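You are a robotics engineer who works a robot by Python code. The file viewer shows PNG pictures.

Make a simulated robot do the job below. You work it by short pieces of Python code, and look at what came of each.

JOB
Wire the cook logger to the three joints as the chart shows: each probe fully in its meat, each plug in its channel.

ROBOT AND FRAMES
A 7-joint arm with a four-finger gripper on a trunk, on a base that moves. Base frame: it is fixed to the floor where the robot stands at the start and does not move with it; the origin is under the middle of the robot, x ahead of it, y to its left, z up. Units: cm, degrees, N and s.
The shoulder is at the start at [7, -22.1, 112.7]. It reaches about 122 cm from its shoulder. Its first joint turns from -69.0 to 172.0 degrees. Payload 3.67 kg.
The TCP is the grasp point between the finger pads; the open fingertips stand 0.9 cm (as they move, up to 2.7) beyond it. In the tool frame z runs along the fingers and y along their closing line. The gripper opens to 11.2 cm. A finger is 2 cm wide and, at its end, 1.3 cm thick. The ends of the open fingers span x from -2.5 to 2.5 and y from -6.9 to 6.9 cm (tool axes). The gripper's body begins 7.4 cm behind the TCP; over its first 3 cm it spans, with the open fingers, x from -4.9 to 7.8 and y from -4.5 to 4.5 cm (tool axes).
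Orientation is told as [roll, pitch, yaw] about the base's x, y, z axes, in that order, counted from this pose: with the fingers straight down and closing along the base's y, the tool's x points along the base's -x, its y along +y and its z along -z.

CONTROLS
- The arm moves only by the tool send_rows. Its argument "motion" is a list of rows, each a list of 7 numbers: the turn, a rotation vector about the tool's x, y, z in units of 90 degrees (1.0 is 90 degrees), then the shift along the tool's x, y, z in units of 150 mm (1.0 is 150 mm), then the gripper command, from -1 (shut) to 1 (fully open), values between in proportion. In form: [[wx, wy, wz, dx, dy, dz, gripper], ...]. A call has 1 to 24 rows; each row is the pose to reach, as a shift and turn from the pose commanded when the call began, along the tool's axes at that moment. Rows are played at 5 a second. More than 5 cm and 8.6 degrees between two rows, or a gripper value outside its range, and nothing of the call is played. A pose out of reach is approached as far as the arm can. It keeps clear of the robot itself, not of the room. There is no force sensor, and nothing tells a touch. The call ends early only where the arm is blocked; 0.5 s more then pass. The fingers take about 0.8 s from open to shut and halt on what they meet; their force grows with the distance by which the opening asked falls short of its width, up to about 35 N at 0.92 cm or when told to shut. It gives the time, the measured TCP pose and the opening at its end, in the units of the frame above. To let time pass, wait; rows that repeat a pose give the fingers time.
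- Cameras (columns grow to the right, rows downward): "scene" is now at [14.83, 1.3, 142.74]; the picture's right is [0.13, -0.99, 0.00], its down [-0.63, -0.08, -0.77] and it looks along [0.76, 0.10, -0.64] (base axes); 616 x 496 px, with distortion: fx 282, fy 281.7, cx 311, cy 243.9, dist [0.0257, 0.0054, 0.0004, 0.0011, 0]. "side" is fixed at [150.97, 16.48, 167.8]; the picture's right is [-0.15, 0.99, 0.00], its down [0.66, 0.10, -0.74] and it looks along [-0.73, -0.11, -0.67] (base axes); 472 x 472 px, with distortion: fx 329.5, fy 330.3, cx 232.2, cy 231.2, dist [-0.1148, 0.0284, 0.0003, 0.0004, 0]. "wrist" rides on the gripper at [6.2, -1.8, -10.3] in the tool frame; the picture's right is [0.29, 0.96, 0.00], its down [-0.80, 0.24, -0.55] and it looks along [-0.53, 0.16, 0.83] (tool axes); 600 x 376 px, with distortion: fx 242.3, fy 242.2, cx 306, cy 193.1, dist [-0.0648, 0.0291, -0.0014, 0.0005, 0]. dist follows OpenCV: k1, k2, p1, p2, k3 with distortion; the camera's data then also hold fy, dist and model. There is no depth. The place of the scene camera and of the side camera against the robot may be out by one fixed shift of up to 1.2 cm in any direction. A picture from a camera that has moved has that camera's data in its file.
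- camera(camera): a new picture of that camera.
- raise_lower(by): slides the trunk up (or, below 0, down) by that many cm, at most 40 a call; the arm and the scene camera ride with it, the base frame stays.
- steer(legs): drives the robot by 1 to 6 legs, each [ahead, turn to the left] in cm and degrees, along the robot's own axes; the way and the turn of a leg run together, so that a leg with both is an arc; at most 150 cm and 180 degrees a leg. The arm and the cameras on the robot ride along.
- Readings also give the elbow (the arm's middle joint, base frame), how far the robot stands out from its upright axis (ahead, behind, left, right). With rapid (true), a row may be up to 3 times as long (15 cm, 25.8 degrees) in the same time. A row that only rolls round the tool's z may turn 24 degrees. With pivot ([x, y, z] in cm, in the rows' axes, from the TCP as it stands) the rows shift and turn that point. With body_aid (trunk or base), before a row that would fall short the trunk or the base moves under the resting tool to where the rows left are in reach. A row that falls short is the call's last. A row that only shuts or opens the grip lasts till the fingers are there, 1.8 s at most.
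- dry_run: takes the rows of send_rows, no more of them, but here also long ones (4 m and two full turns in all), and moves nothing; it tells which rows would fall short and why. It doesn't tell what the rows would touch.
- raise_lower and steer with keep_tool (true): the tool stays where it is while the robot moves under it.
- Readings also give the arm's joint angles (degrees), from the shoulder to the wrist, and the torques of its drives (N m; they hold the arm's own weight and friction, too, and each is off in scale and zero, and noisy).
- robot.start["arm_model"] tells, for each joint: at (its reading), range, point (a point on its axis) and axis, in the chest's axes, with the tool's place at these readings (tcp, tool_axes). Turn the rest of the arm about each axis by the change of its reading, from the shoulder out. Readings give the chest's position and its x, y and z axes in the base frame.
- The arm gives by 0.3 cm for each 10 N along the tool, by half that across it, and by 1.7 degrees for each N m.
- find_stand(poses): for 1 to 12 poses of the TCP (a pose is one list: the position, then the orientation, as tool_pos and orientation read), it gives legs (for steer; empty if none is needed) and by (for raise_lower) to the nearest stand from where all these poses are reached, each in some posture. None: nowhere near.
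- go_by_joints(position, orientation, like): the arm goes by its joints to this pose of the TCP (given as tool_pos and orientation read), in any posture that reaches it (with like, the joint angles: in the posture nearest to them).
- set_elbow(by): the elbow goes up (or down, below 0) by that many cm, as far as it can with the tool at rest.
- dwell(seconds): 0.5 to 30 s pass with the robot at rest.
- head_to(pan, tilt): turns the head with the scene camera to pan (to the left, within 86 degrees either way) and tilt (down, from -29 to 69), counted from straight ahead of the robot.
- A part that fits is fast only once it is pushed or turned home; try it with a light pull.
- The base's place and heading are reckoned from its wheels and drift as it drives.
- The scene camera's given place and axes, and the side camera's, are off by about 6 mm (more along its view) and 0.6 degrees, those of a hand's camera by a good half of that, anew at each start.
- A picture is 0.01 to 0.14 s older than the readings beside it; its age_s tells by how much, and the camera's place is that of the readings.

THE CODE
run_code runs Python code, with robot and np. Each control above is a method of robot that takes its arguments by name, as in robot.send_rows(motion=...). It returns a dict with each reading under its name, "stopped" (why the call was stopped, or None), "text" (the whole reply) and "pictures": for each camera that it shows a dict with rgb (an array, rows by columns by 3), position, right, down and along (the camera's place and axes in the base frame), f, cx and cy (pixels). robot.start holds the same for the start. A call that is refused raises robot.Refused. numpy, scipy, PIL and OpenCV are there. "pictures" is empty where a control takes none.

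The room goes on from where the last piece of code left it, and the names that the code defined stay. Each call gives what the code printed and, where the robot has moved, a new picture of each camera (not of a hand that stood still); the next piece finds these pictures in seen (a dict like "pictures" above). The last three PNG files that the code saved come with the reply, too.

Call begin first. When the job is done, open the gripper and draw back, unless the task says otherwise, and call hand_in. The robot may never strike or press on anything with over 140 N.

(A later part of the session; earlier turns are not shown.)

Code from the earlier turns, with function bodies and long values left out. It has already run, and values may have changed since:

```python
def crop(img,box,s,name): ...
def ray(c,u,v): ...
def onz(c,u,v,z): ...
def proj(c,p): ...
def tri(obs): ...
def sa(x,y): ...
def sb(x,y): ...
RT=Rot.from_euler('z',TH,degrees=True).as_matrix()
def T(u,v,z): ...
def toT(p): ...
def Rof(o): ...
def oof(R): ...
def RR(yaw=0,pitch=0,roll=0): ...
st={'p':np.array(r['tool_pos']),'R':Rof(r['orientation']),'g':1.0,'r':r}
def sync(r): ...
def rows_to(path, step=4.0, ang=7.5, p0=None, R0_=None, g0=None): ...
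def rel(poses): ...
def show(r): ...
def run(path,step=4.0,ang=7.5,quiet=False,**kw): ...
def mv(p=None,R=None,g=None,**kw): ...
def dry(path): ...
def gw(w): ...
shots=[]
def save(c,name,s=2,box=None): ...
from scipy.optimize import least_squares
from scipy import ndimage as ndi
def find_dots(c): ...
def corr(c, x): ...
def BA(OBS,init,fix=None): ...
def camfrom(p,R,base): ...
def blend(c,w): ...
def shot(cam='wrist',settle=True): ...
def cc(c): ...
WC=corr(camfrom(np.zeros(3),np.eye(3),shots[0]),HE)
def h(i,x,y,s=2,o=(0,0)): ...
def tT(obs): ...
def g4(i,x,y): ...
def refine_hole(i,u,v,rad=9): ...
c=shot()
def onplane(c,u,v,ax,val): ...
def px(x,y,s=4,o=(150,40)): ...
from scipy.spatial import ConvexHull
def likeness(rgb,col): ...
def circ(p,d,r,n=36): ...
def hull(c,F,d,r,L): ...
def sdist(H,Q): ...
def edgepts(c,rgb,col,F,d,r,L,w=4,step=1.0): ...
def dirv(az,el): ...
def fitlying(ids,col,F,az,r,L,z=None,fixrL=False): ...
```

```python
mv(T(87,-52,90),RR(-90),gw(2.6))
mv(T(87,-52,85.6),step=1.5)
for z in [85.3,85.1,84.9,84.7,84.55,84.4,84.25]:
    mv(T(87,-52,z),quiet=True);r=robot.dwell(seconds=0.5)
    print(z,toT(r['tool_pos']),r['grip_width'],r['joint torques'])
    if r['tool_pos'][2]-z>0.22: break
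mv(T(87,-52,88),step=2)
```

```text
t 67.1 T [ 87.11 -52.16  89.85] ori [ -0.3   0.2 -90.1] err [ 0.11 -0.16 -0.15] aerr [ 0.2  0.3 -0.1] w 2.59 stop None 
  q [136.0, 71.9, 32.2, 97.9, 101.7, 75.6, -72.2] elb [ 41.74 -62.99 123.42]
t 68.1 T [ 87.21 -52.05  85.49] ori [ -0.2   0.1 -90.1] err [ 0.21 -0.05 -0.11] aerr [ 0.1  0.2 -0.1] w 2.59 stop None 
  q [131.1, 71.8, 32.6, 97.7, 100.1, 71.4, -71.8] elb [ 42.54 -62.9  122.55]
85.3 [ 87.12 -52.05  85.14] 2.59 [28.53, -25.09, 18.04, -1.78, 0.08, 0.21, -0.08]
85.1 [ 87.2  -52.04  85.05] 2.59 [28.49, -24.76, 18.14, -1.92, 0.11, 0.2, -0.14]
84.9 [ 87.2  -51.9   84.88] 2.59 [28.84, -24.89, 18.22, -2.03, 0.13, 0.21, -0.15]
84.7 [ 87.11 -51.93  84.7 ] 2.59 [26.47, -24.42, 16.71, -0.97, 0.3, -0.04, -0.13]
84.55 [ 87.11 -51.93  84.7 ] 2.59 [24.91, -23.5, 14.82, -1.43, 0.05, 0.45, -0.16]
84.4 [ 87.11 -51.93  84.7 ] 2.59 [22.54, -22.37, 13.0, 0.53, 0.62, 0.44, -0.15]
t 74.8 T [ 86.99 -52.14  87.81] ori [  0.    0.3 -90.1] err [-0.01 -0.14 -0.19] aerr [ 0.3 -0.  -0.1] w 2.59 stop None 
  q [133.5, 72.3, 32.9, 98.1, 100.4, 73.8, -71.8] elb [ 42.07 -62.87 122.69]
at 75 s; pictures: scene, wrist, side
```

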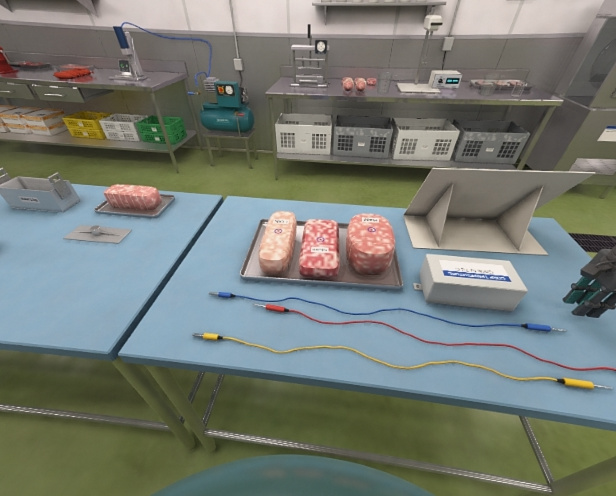

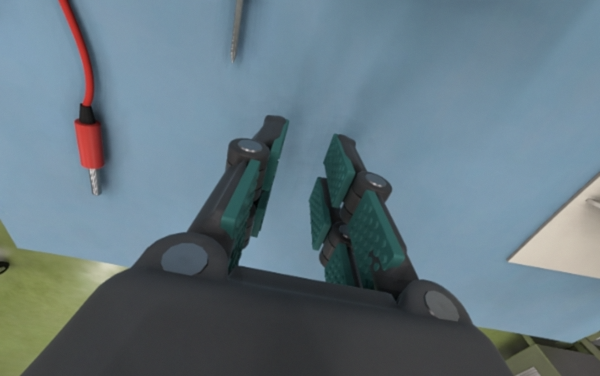

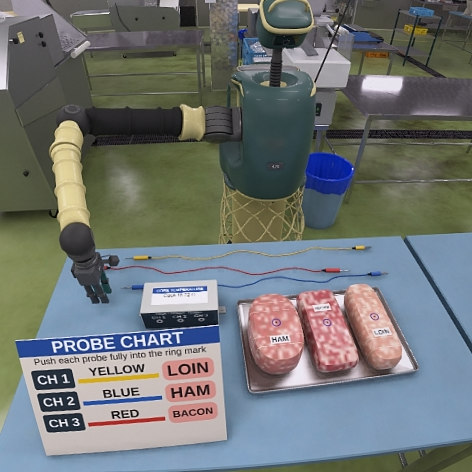

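```python
def fine(p,R=None,n=2,tol=0.06):
    # close the loop on the measured pose
    R=st['R'] if R is None else R
    for i in range(n):
        r=robot.dwell(seconds=0.5);st['r']=r
        e=np.array(p)-np.array(r['tool_pos'])
        if np.linalg.norm(e)<tol: break
        mv(st['p']+e*0.8,quiet=True)
    return st['r']
mv(T(81.6,-41.5,89),RR(-89.4),gw(2.8))
mv(T(81.55,-41.5,85.05),step=1.5)
c=shot();save(c,'a.png',4,(150,40,450,300))
mv(g=gw(0.9));r=robot.dwell(seconds=0.5);print(r['grip_width'])
c=shot();save(c,'b.png',4,(150,40,450,300))
```

```text
t 75.9 T [ 81.8  -41.55  88.77] ori [  0.    0.1 -89.5] err [ 0.2  -0.05 -0.23] aerr [ 0.1  0.  -0.1] w 2.78 stop None 
  q [137.4, 73.4, 32.4, 113.2, 97.0, 75.0, -58.0] elb [ 40.79 -63.4  123.05]
t 77.0 T [ 81.76 -41.55  84.78] ori [ -0.1   0.1 -89.5] err [ 0.21 -0.05 -0.27] aerr [ 0.1  0.1 -0.1] w 2.78 stop None 
  q [133.9, 72.6, 31.1, 112.9, 95.3, 70.7, -57.5] elb [ 41.41 -62.94 122.9 ]
t 78.4 T [ 81.67 -41.51  84.82] ori [ -0.2   0.2 -89.1] err [ 0.12 -0.01 -0.23] aerr [0.2 0.2 0.3] w 1.41 stop None 
  q [134.1, 72.8, 31.1, 112.9, 95.3, 70.8, -58.1] elb [ 41.7  -63.17 122.82]
1.41
at 79 s; pictures: scene, wrist, side, a.png, b.png
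```

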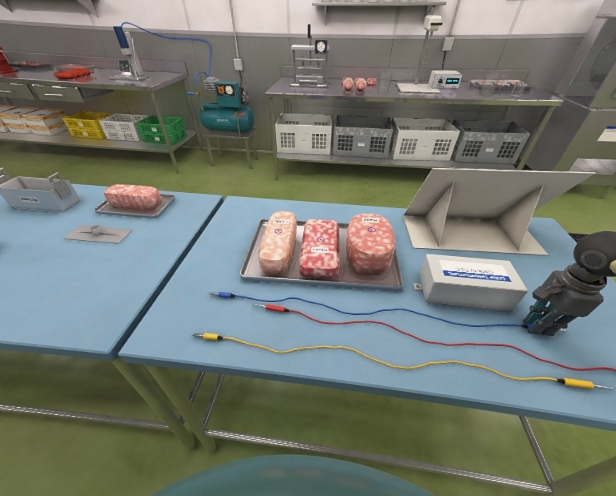

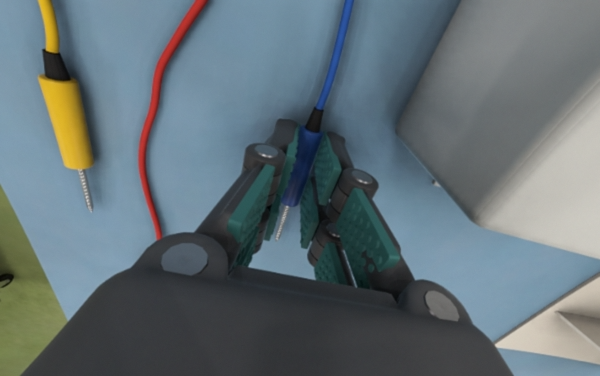

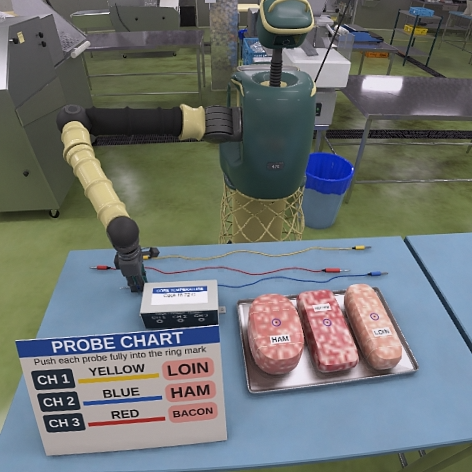

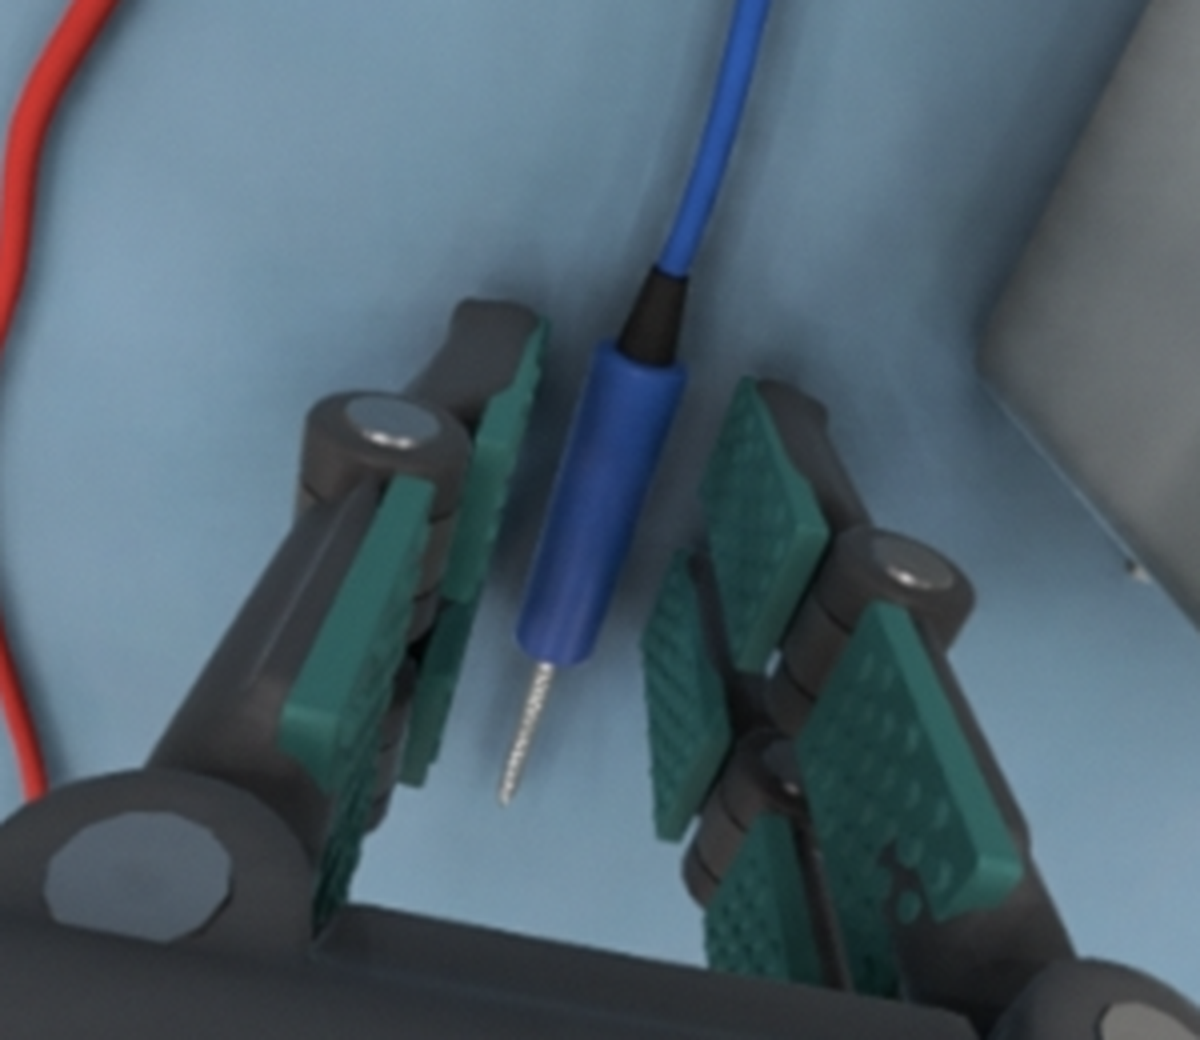

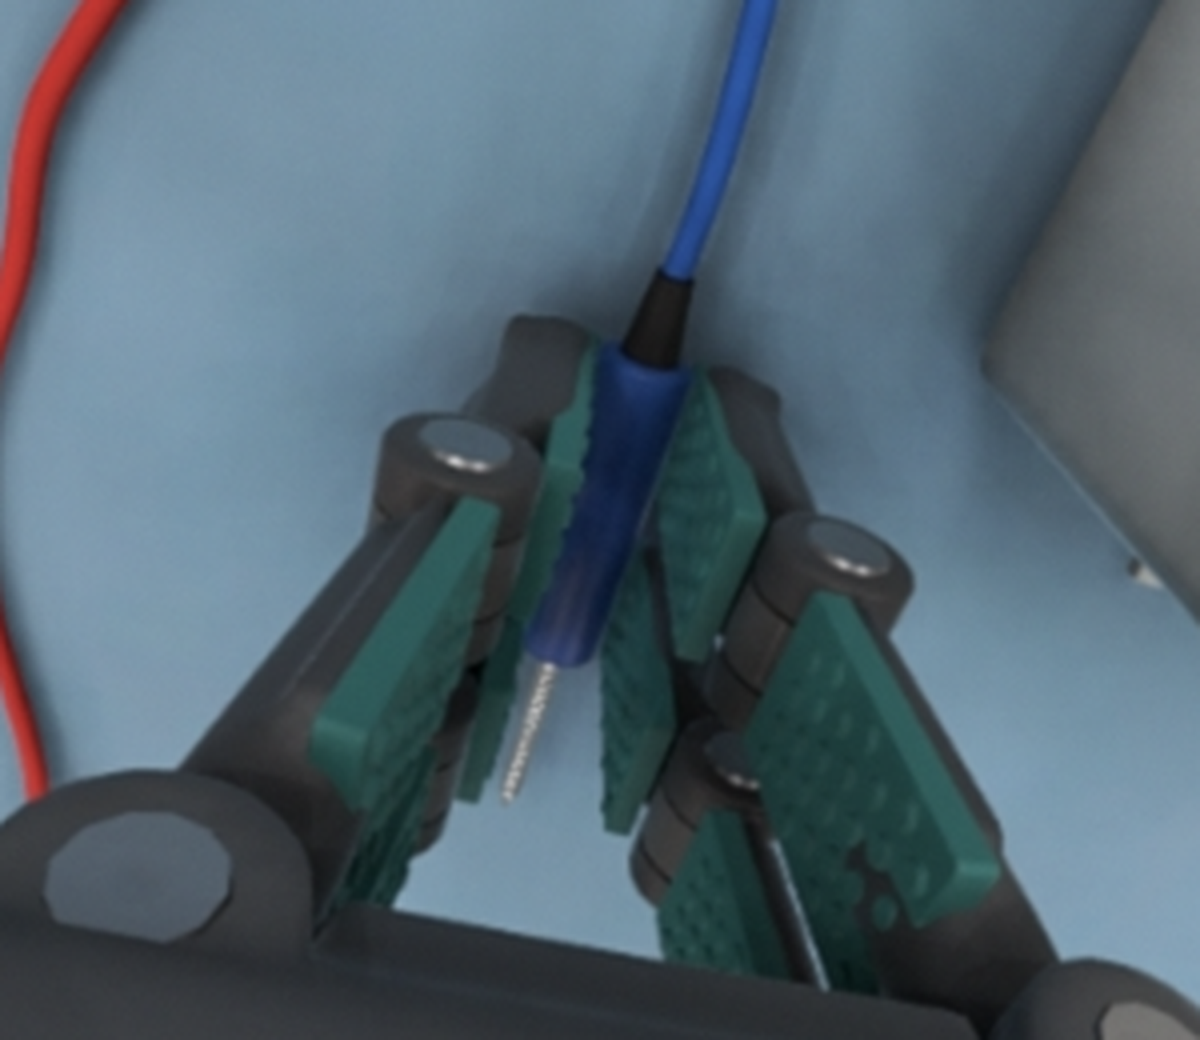

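```python
run([(T(81.55,-41.5,85.9),None,None),(T(81.5,-41.3,85.9),RR(-69),None),(T(81.5,-41.3,85.05),None,None)],step=0.5,ang=4)
robot.dwell(seconds=0.5)
mv(g=gw(3.0))
c=shot();i0=c['id']
mv(T(81.5,-41.3,90),step=2);c=shot();save(c,'a.png',2)
mv(T(81.5,-43,92),RR(-120),gw(5));c=shot()
print(fitlying([i0,i0+1,i0+2],'blue',[82.4,-43.7,82.85],-69,.7,5.0,fixrL=True))
```

```text
t 81.7 T [ 81.56 -41.29  85.04] ori [  0.    0.2 -69.1] err [ 0.06  0.01 -0.01] aerr [ 0.19  0.07 -0.1 ] w 1.41 stop None 
  q [134.2, 72.9, 31.3, 113.4, 95.0, 71.0, -77.5] elb [ 41.52 -63.23 122.83]
t 82.8 T [ 81.31 -41.28  84.99] ori [  0.1   0.2 -69.1] err [-0.19  0.02 -0.06] aerr [ 0.22 -0.02 -0.1 ] w 3.05 stop None 
  q [134.1, 72.9, 31.3, 113.4, 95.0, 70.9, -77.5] elb [ 41.52 -63.23 122.83]
t 84.4 T [ 81.44 -41.43  89.94] ori [  0.1   0.2 -69.1] err [-0.06 -0.13 -0.06] aerr [ 0.22 -0.02 -0.1 ] w 3.05 stop None 
  q [138.6, 73.9, 32.9, 113.7, 97.4, 76.4, -78.3] elb [ 40.04 -63.67 123.05]
t 86.6 T [ 81.63 -42.88  91.88] ori [   0.     0.2 -119.9] err [ 0.13  0.12 -0.12] aerr [ 0.17 -0.1   0.1 ] w 5.03 stop None 
  q [142.3, 74.6, 31.2, 112.6, 98.5, 78.5, -29.6] elb [ 39.22 -63.85 123.07]
(array([ 82.19, -43.82,  82.56, -75.45,   0.68,   5.  ]), 0.590230288049354, [199, 162, 160])
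at 87 s; pictures: scene, wrist, side, a.png
```

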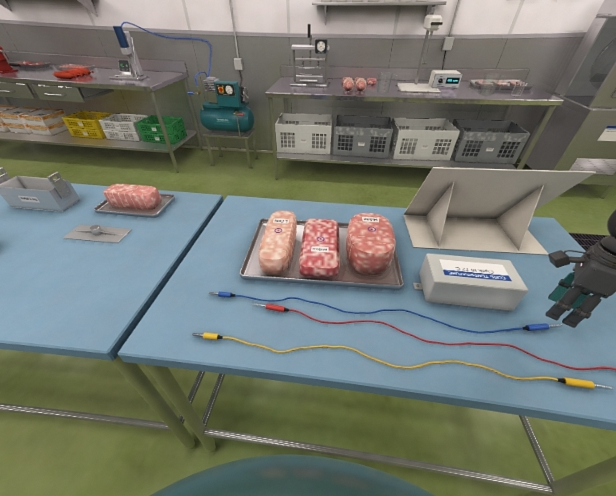

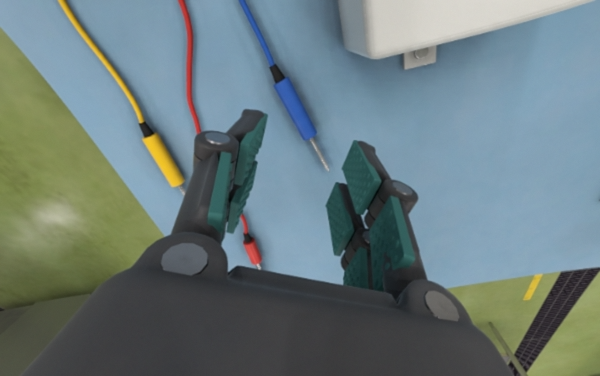

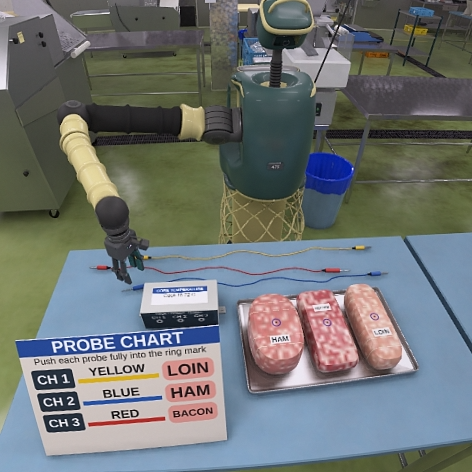

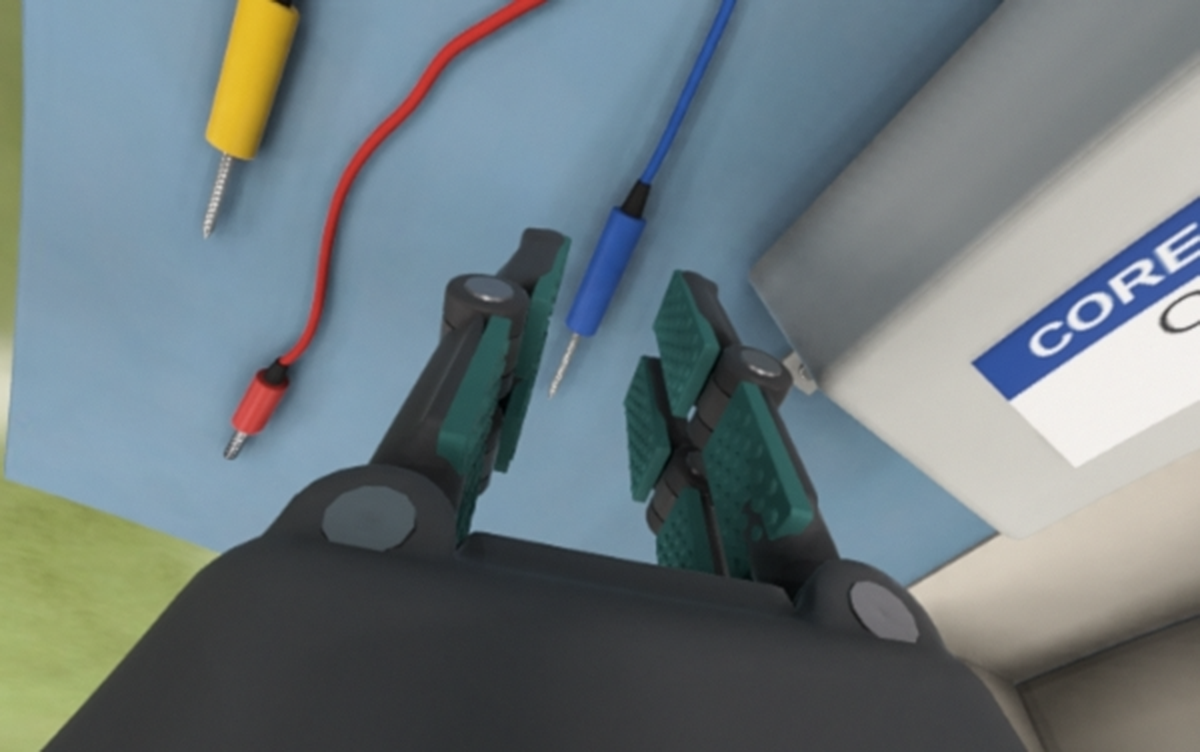

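```python
ZT=82.15;ZA=82.85
K=np.array([-2.45,0,2.55])
def probe_pose(F,az,back=3.85,alpha=55,h=0.0):
    R=RR(az+180,alpha);corner=T(F[0],F[1],ZT+h)-dirv(az,0)*back
    return corner-R@K,R
Fb,_,_=fitlying([i0+1,i0+2],'blue',[82.2,-43.8,82.85],-75.5,.7,5.0,z=ZA,fixrL=True);print(Fb)
mv(T(80,-43,100),RR(-180),gw(2.8))
mv(None,RR(-255.5))
p,R=probe_pose(Fb,Fb[3])
print(toT(p))
print(dry([(p+[0,0,12],R,None),(p,R,None),(p+[0,0,18],R,None),(T(85,-15,104),RR(90,0),None),(T(103,-1,102),RR(85,-35),None),(T(103,-1,96),RR(85,-35),None)]))
```

```text
[ 82.18 -43.74  82.81 -75.57   0.68   5.  ]
t 89.1 T [ 79.89 -42.95  99.89] ori [  -0.1   -0.3 -180.1] err [-0.11  0.05 -0.11] aerr [ 0.1  0.3 -0.1] w 2.84 stop None 
  q [150.3, 76.0, 32.6, 113.3, 102.1, 87.4, 30.3] elb [ 36.65 -64.19 123.56]
t 91.6 T [ 80.13 -43.07  99.85] ori [  0.3   0.  104.5] err [ 0.13 -0.07 -0.15] aerr [-0.08  0.29 -0.  ] w 2.84 stop None 
  q [153.4, 74.6, 28.3, 113.3, 103.1, 85.6, 105.4] elb [ 36.72 -63.63 125.25]
[ 81.05 -39.35  85.62]
every row is in reach
at 92 s; pictures: scene, wrist, side
```

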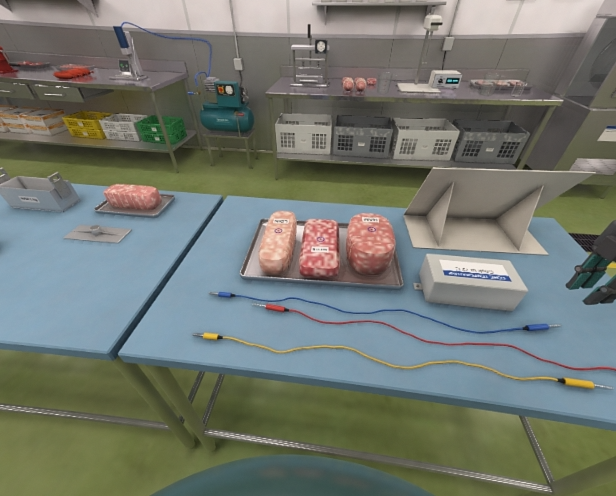

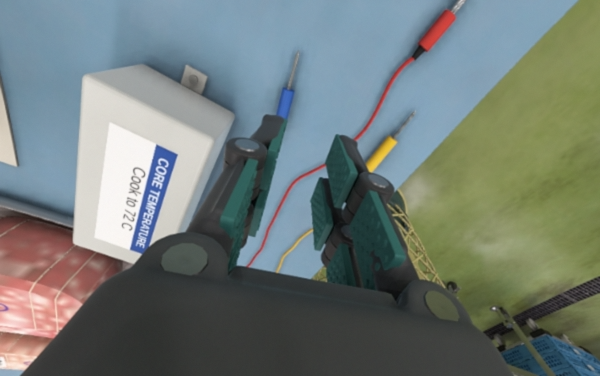

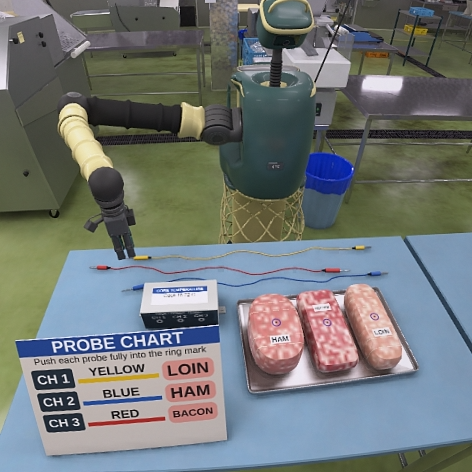

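```python
robot.head_to(pan=-28,tilt=45)
mv(p+[0,0,12],R)
mv(p+[0,0,4],R,step=2.5)
c=shot();save(c,'a.png',4,(150,40,450,300))
print(fitlying([c['id']],'blue',Fb[:3],Fb[3],.69,5.0,z=ZA,fixrL=True))
s=shot('scene',False);save(s,'b.png',4,(200,120,500,360))
```

```text
t 95.1 T [ 81.16 -39.39  97.64] ori [  0.2  54.9 104.5] err [ 0.11 -0.03  0.02] aerr [ 0.07  0.14 -0.1 ] w 2.84 stop None 
  q [141.2, 48.3, 22.5, 128.4, 65.5, 95.0, 143.1] elb [ 51.93 -51.69 138.47]
t 96.4 T [ 81.15 -39.3   89.49] ori [  0.1  54.7 104.5] err [ 0.1   0.05 -0.13] aerr [ 0.28  0.13 -0.01] w 2.84 stop None 
  q [131.9, 46.8, 21.9, 126.9, 60.8, 92.6, 149.9] elb [ 56.53 -51.19 134.79]
(array([ 82.13, -43.6 ,  82.85, -75.42,   0.67,   5.  ]), 0.7376938070090275, [154])
at 97 s; pictures: scene, wrist, side, a.png, b.png
```

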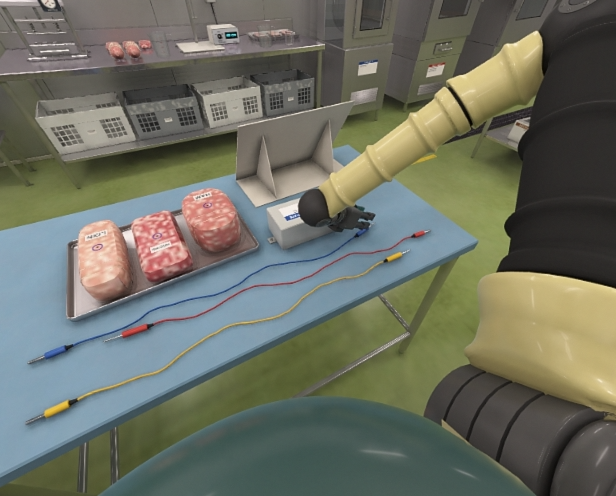

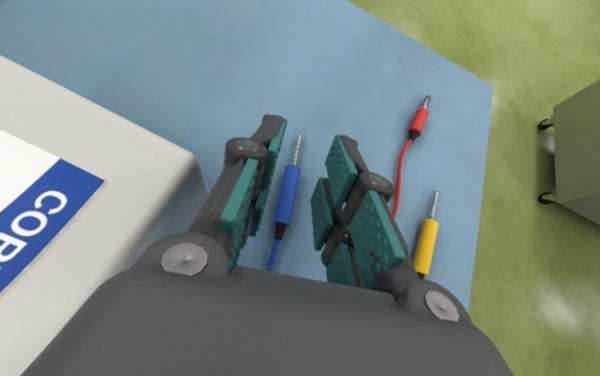

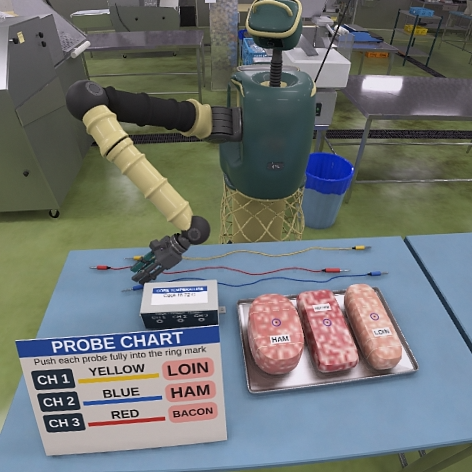

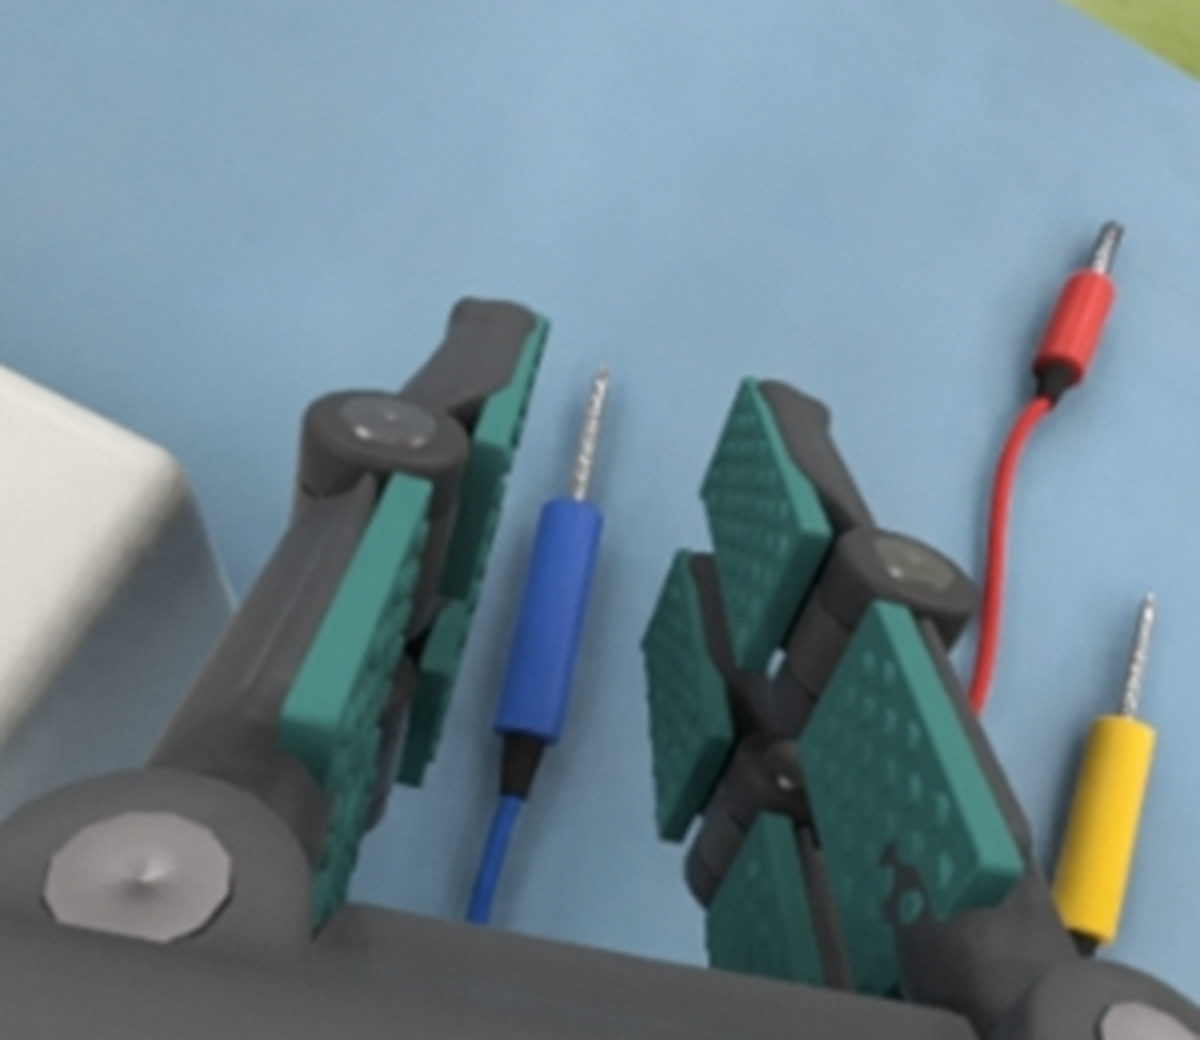

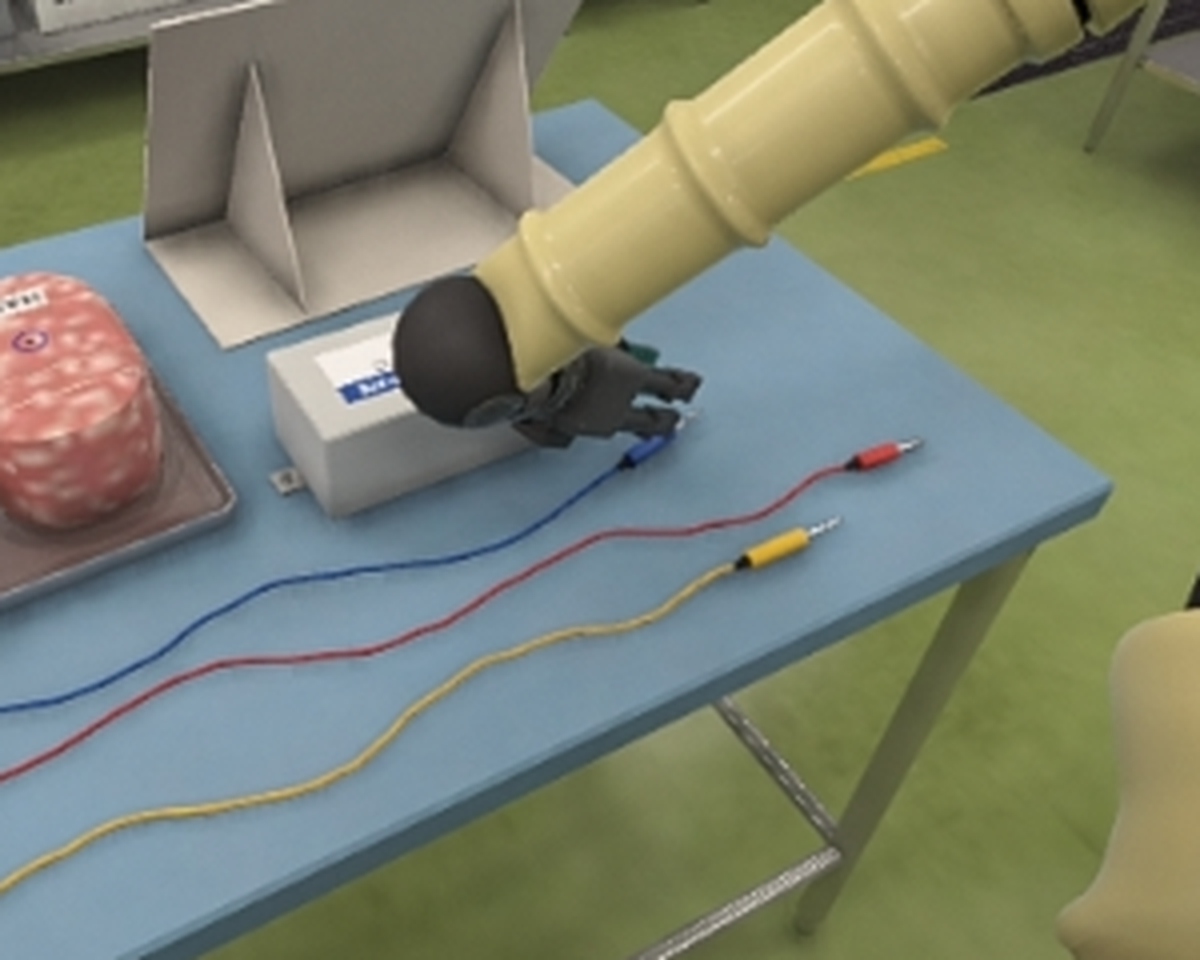

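```python
p,R=probe_pose([82.15,-43.68],-75.5)
mv(p+[0,0,1.0],R,step=1.5);r=robot.dwell(seconds=0.5);print(toT(r['tool_pos']),r['joint torques'])
for dz in [0.5,0.3,0.15,0,-0.15,-0.3]:
    mv(p+[0,0,dz],quiet=True);r=robot.dwell(seconds=0.5)
    print(dz,toT(np.array(r['tool_pos'])-p),r['orientation'],r['grip_width'],r['joint torques'])
    if r['tool_pos'][2]-p[2]-dz>0.12: break
c=shot();save(c,'a.png',4,(150,40,450,300))
print(fitlying([c['id']],'blue',Fb[:3],Fb[3],.69,5.0,z=ZA,fixrL=True))
```

```text
t 97.8 T [ 81.12 -39.22  86.42] ori [  0.2  54.7 104.6] err [ 0.1   0.07 -0.2 ] aerr [ 0.26  0.19 -0.06] w 2.84 stop None 
  q [128.3, 46.1, 21.9, 126.2, 59.0, 91.8, 152.4] elb [ 58.09 -50.65 133.04]
[ 81.09 -39.22  86.45] [33.58, -13.54, 11.29, -0.55, -0.57, 1.55, -0.18]
0.5 [0.02 0.1  0.37] [0.1, 54.6, 116.9] 2.84 [33.68, -13.44, 11.07, -0.34, -0.59, 1.54, -0.15]
0.3 [-0.    0.1   0.23] [0.1, 54.6, 116.9] 2.84 [33.63, -14.21, 11.16, -0.66, -0.6, 1.55, -0.16]
0.15 [0.03 0.   0.02] [0.1, 54.6, 117.0] 2.84 [33.42, -13.48, 11.22, -0.42, -0.61, 1.57, -0.16]
0 [0.01 0.11 0.12] [0.1, 54.7, 116.9] 2.84 [32.18, -13.5, 10.56, 0.05, -0.37, 1.02, -0.14]
(array([ 82.15, -43.63,  82.85, -75.42,   0.65,   5.  ]), 1.0964022791691752, [181])
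at 103 s; pictures: scene, wrist, side, a.png
```

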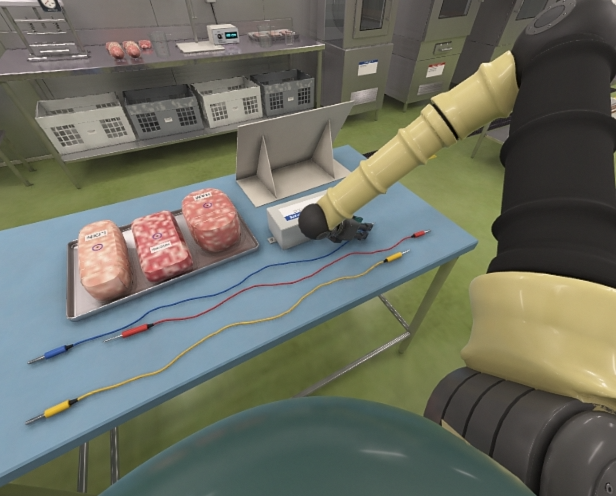

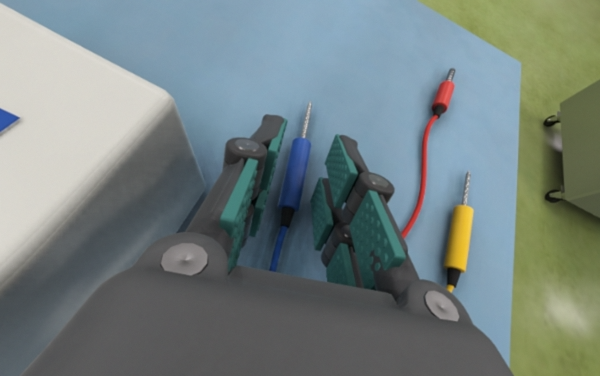

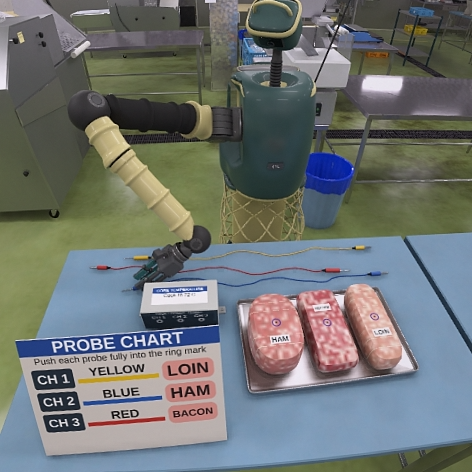

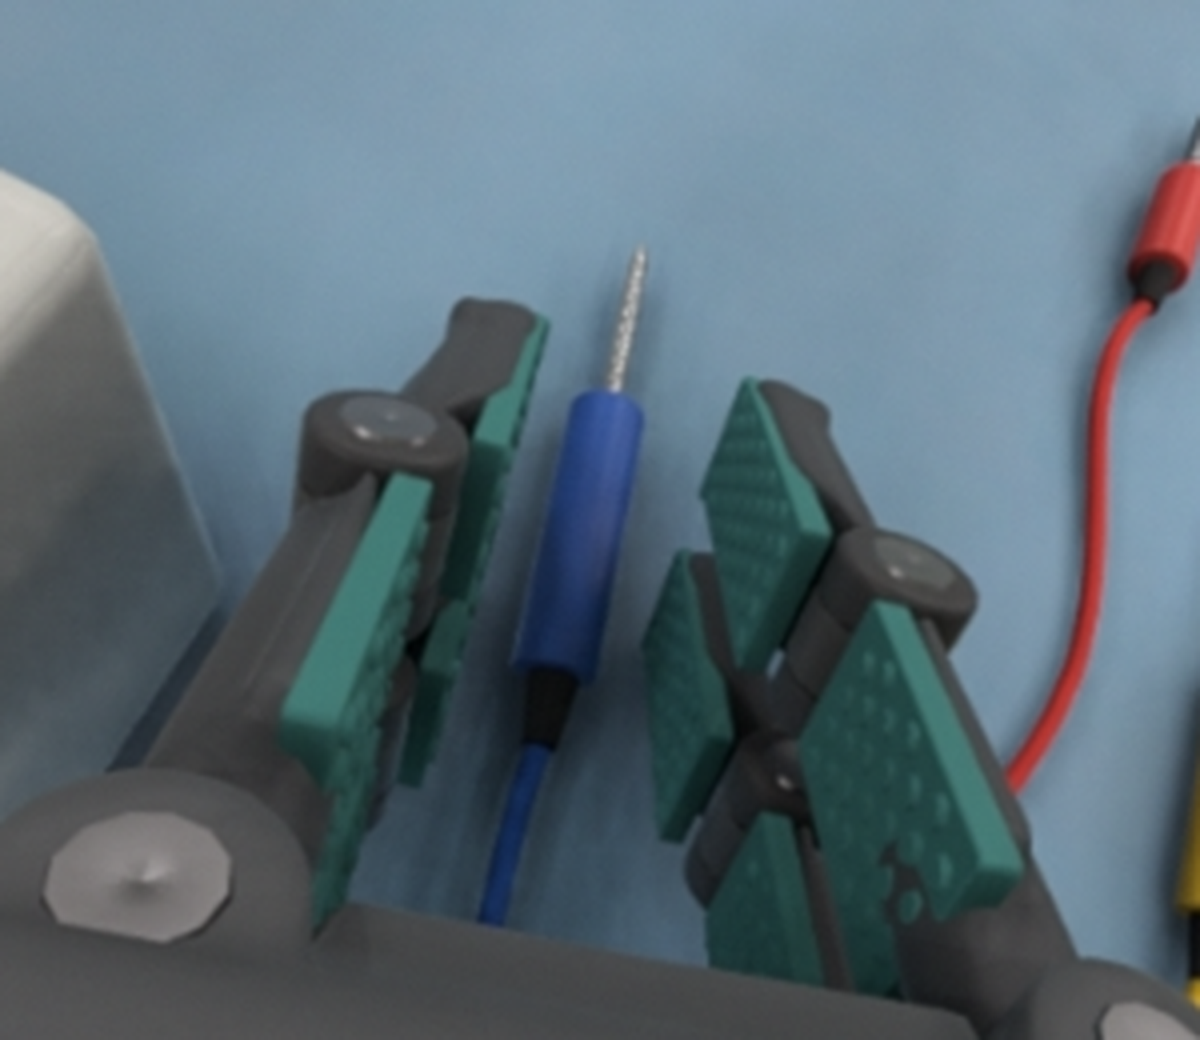

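```python
mv(g=gw(1.8));
mv(g=gw(0.5));r=robot.dwell(seconds=0.5);print(r['grip_width'],r['joint torques'])
c=shot();save(c,'a.png',4,(150,40,450,300));gb=c['id']
Fg=c['tR'].T@(T(82.15,-43.65,ZA)-c['tp']);dg=c['tR'].T@dirv(-75.5,0);print(Fg,dg)
mv(st['p']+[0,0,2],step=0.7)
c=shot();save(c,'b.png',4,(150,40,450,300))
```

```text
t 103.8 T [ 81.03 -39.2   85.72] ori [  0.1  54.8 104.3] err [0.02 0.09 0.1 ] aerr [ 0.18  0.11 -0.28] w 1.84 stop None 
  q [127.2, 45.9, 22.0, 125.9, 58.5, 91.6, 153.2] elb [ 58.82 -50.53 132.34]
t 104.6 T [ 81.03 -39.2   85.7 ] ori [  0.   54.9 104.3] err [0.02 0.09 0.08] aerr [ 0.1   0.02 -0.2 ] w 1.39 stop None 
  q [127.1, 45.8, 22.0, 125.9, 58.5, 91.6, 153.3] elb [ 58.82 -50.53 132.34]
1.39 [31.04, -13.08, 10.11, 0.3, -0.26, 0.68, -0.16]
[0.3  0.01 5.39] [ 0.58 -0.    0.82]
t 106.6 T [ 81.22 -39.37  87.65] ori [ -0.1  54.9 104.3] err [ 0.21 -0.08  0.03] aerr [ 0.11 -0.03 -0.12] w 1.39 stop None 
  q [129.5, 46.4, 22.0, 126.5, 59.6, 92.1, 151.7] elb [ 57.49 -50.53 133.67]
at 107 s; pictures: scene, wrist, side, a.png, b.png
```

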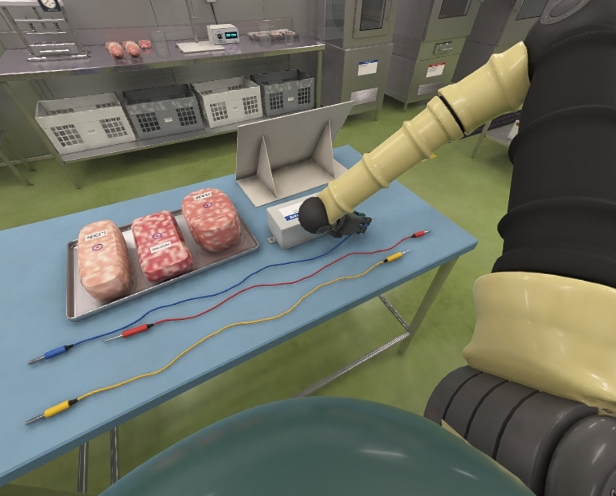

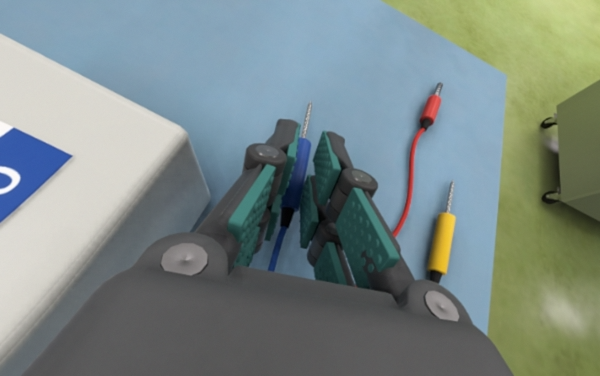

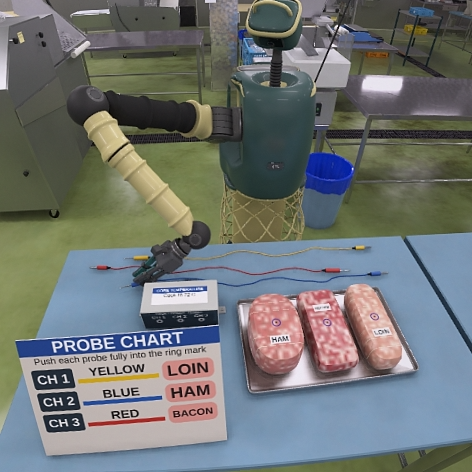

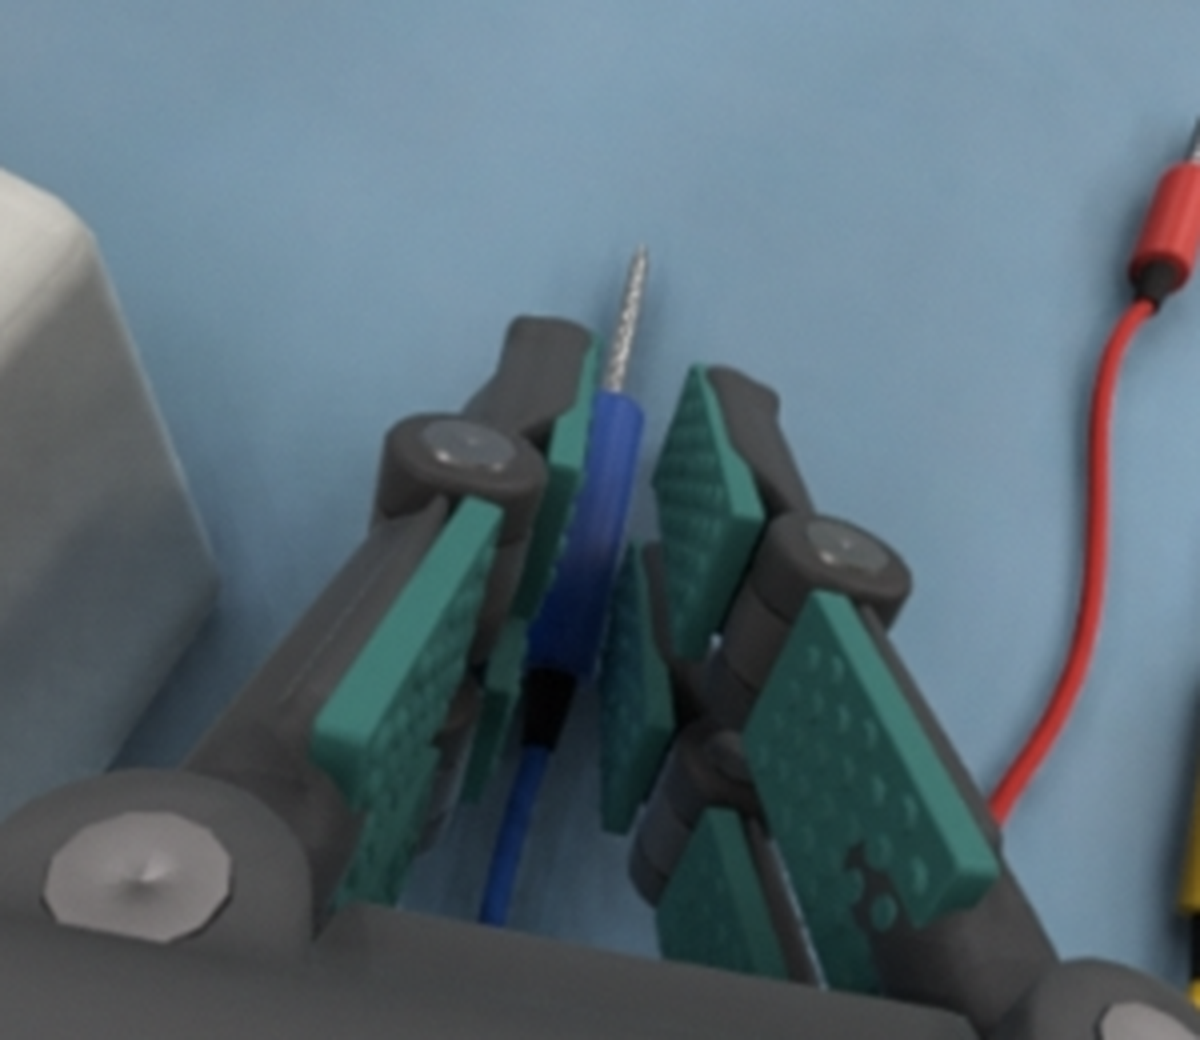

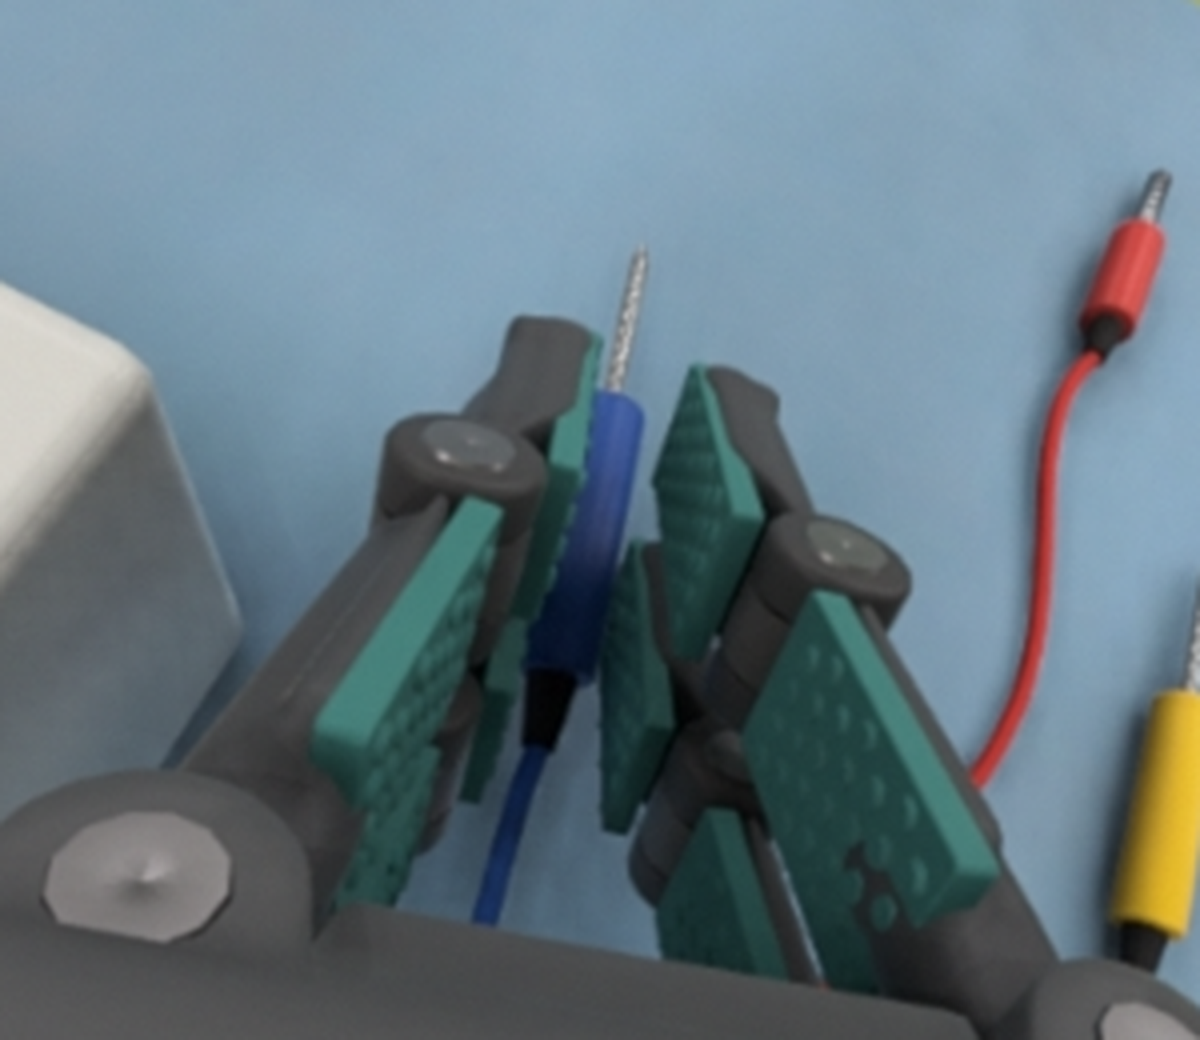

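```python
def topx(uv,s=4,o=(150,40)): return (np.array(uv)-o+.5)*s-.5
print(topx(proj(WC,Fg+4*dg)),topx(proj(WC,Fg)),topx(proj(WC,Fg-5*dg)))
robot.head_to(pan=-12,tilt=42)
run([(T(81,-37,94),None,None),(T(82,-32,103),RR(100,10),None),(T(85,-22,106),RR(90,-35),None)],step=2,ang=5)
c=shot();save(c,'a.png',4,(150,40,450,300))
s=shot('scene',False);save(s,'b.png',3,(80,120,520,420))
```

```text
[642.96 238.87] [608.06 409.13] [554.55 672.48]
t 113.6 T [ 84.99 -22.16 105.91] ori [  0.3 -35.2  89.9] err [-0.01 -0.16 -0.09] aerr [0.2  0.25 0.07] w 1.39 stop None 
  q [135.0, 67.2, 48.5, 111.1, 135.6, 65.8, 119.4] elb [ 44.66 -60.71 126.79]
at 114 s; pictures: scene, wrist, side, a.png, b.png
```

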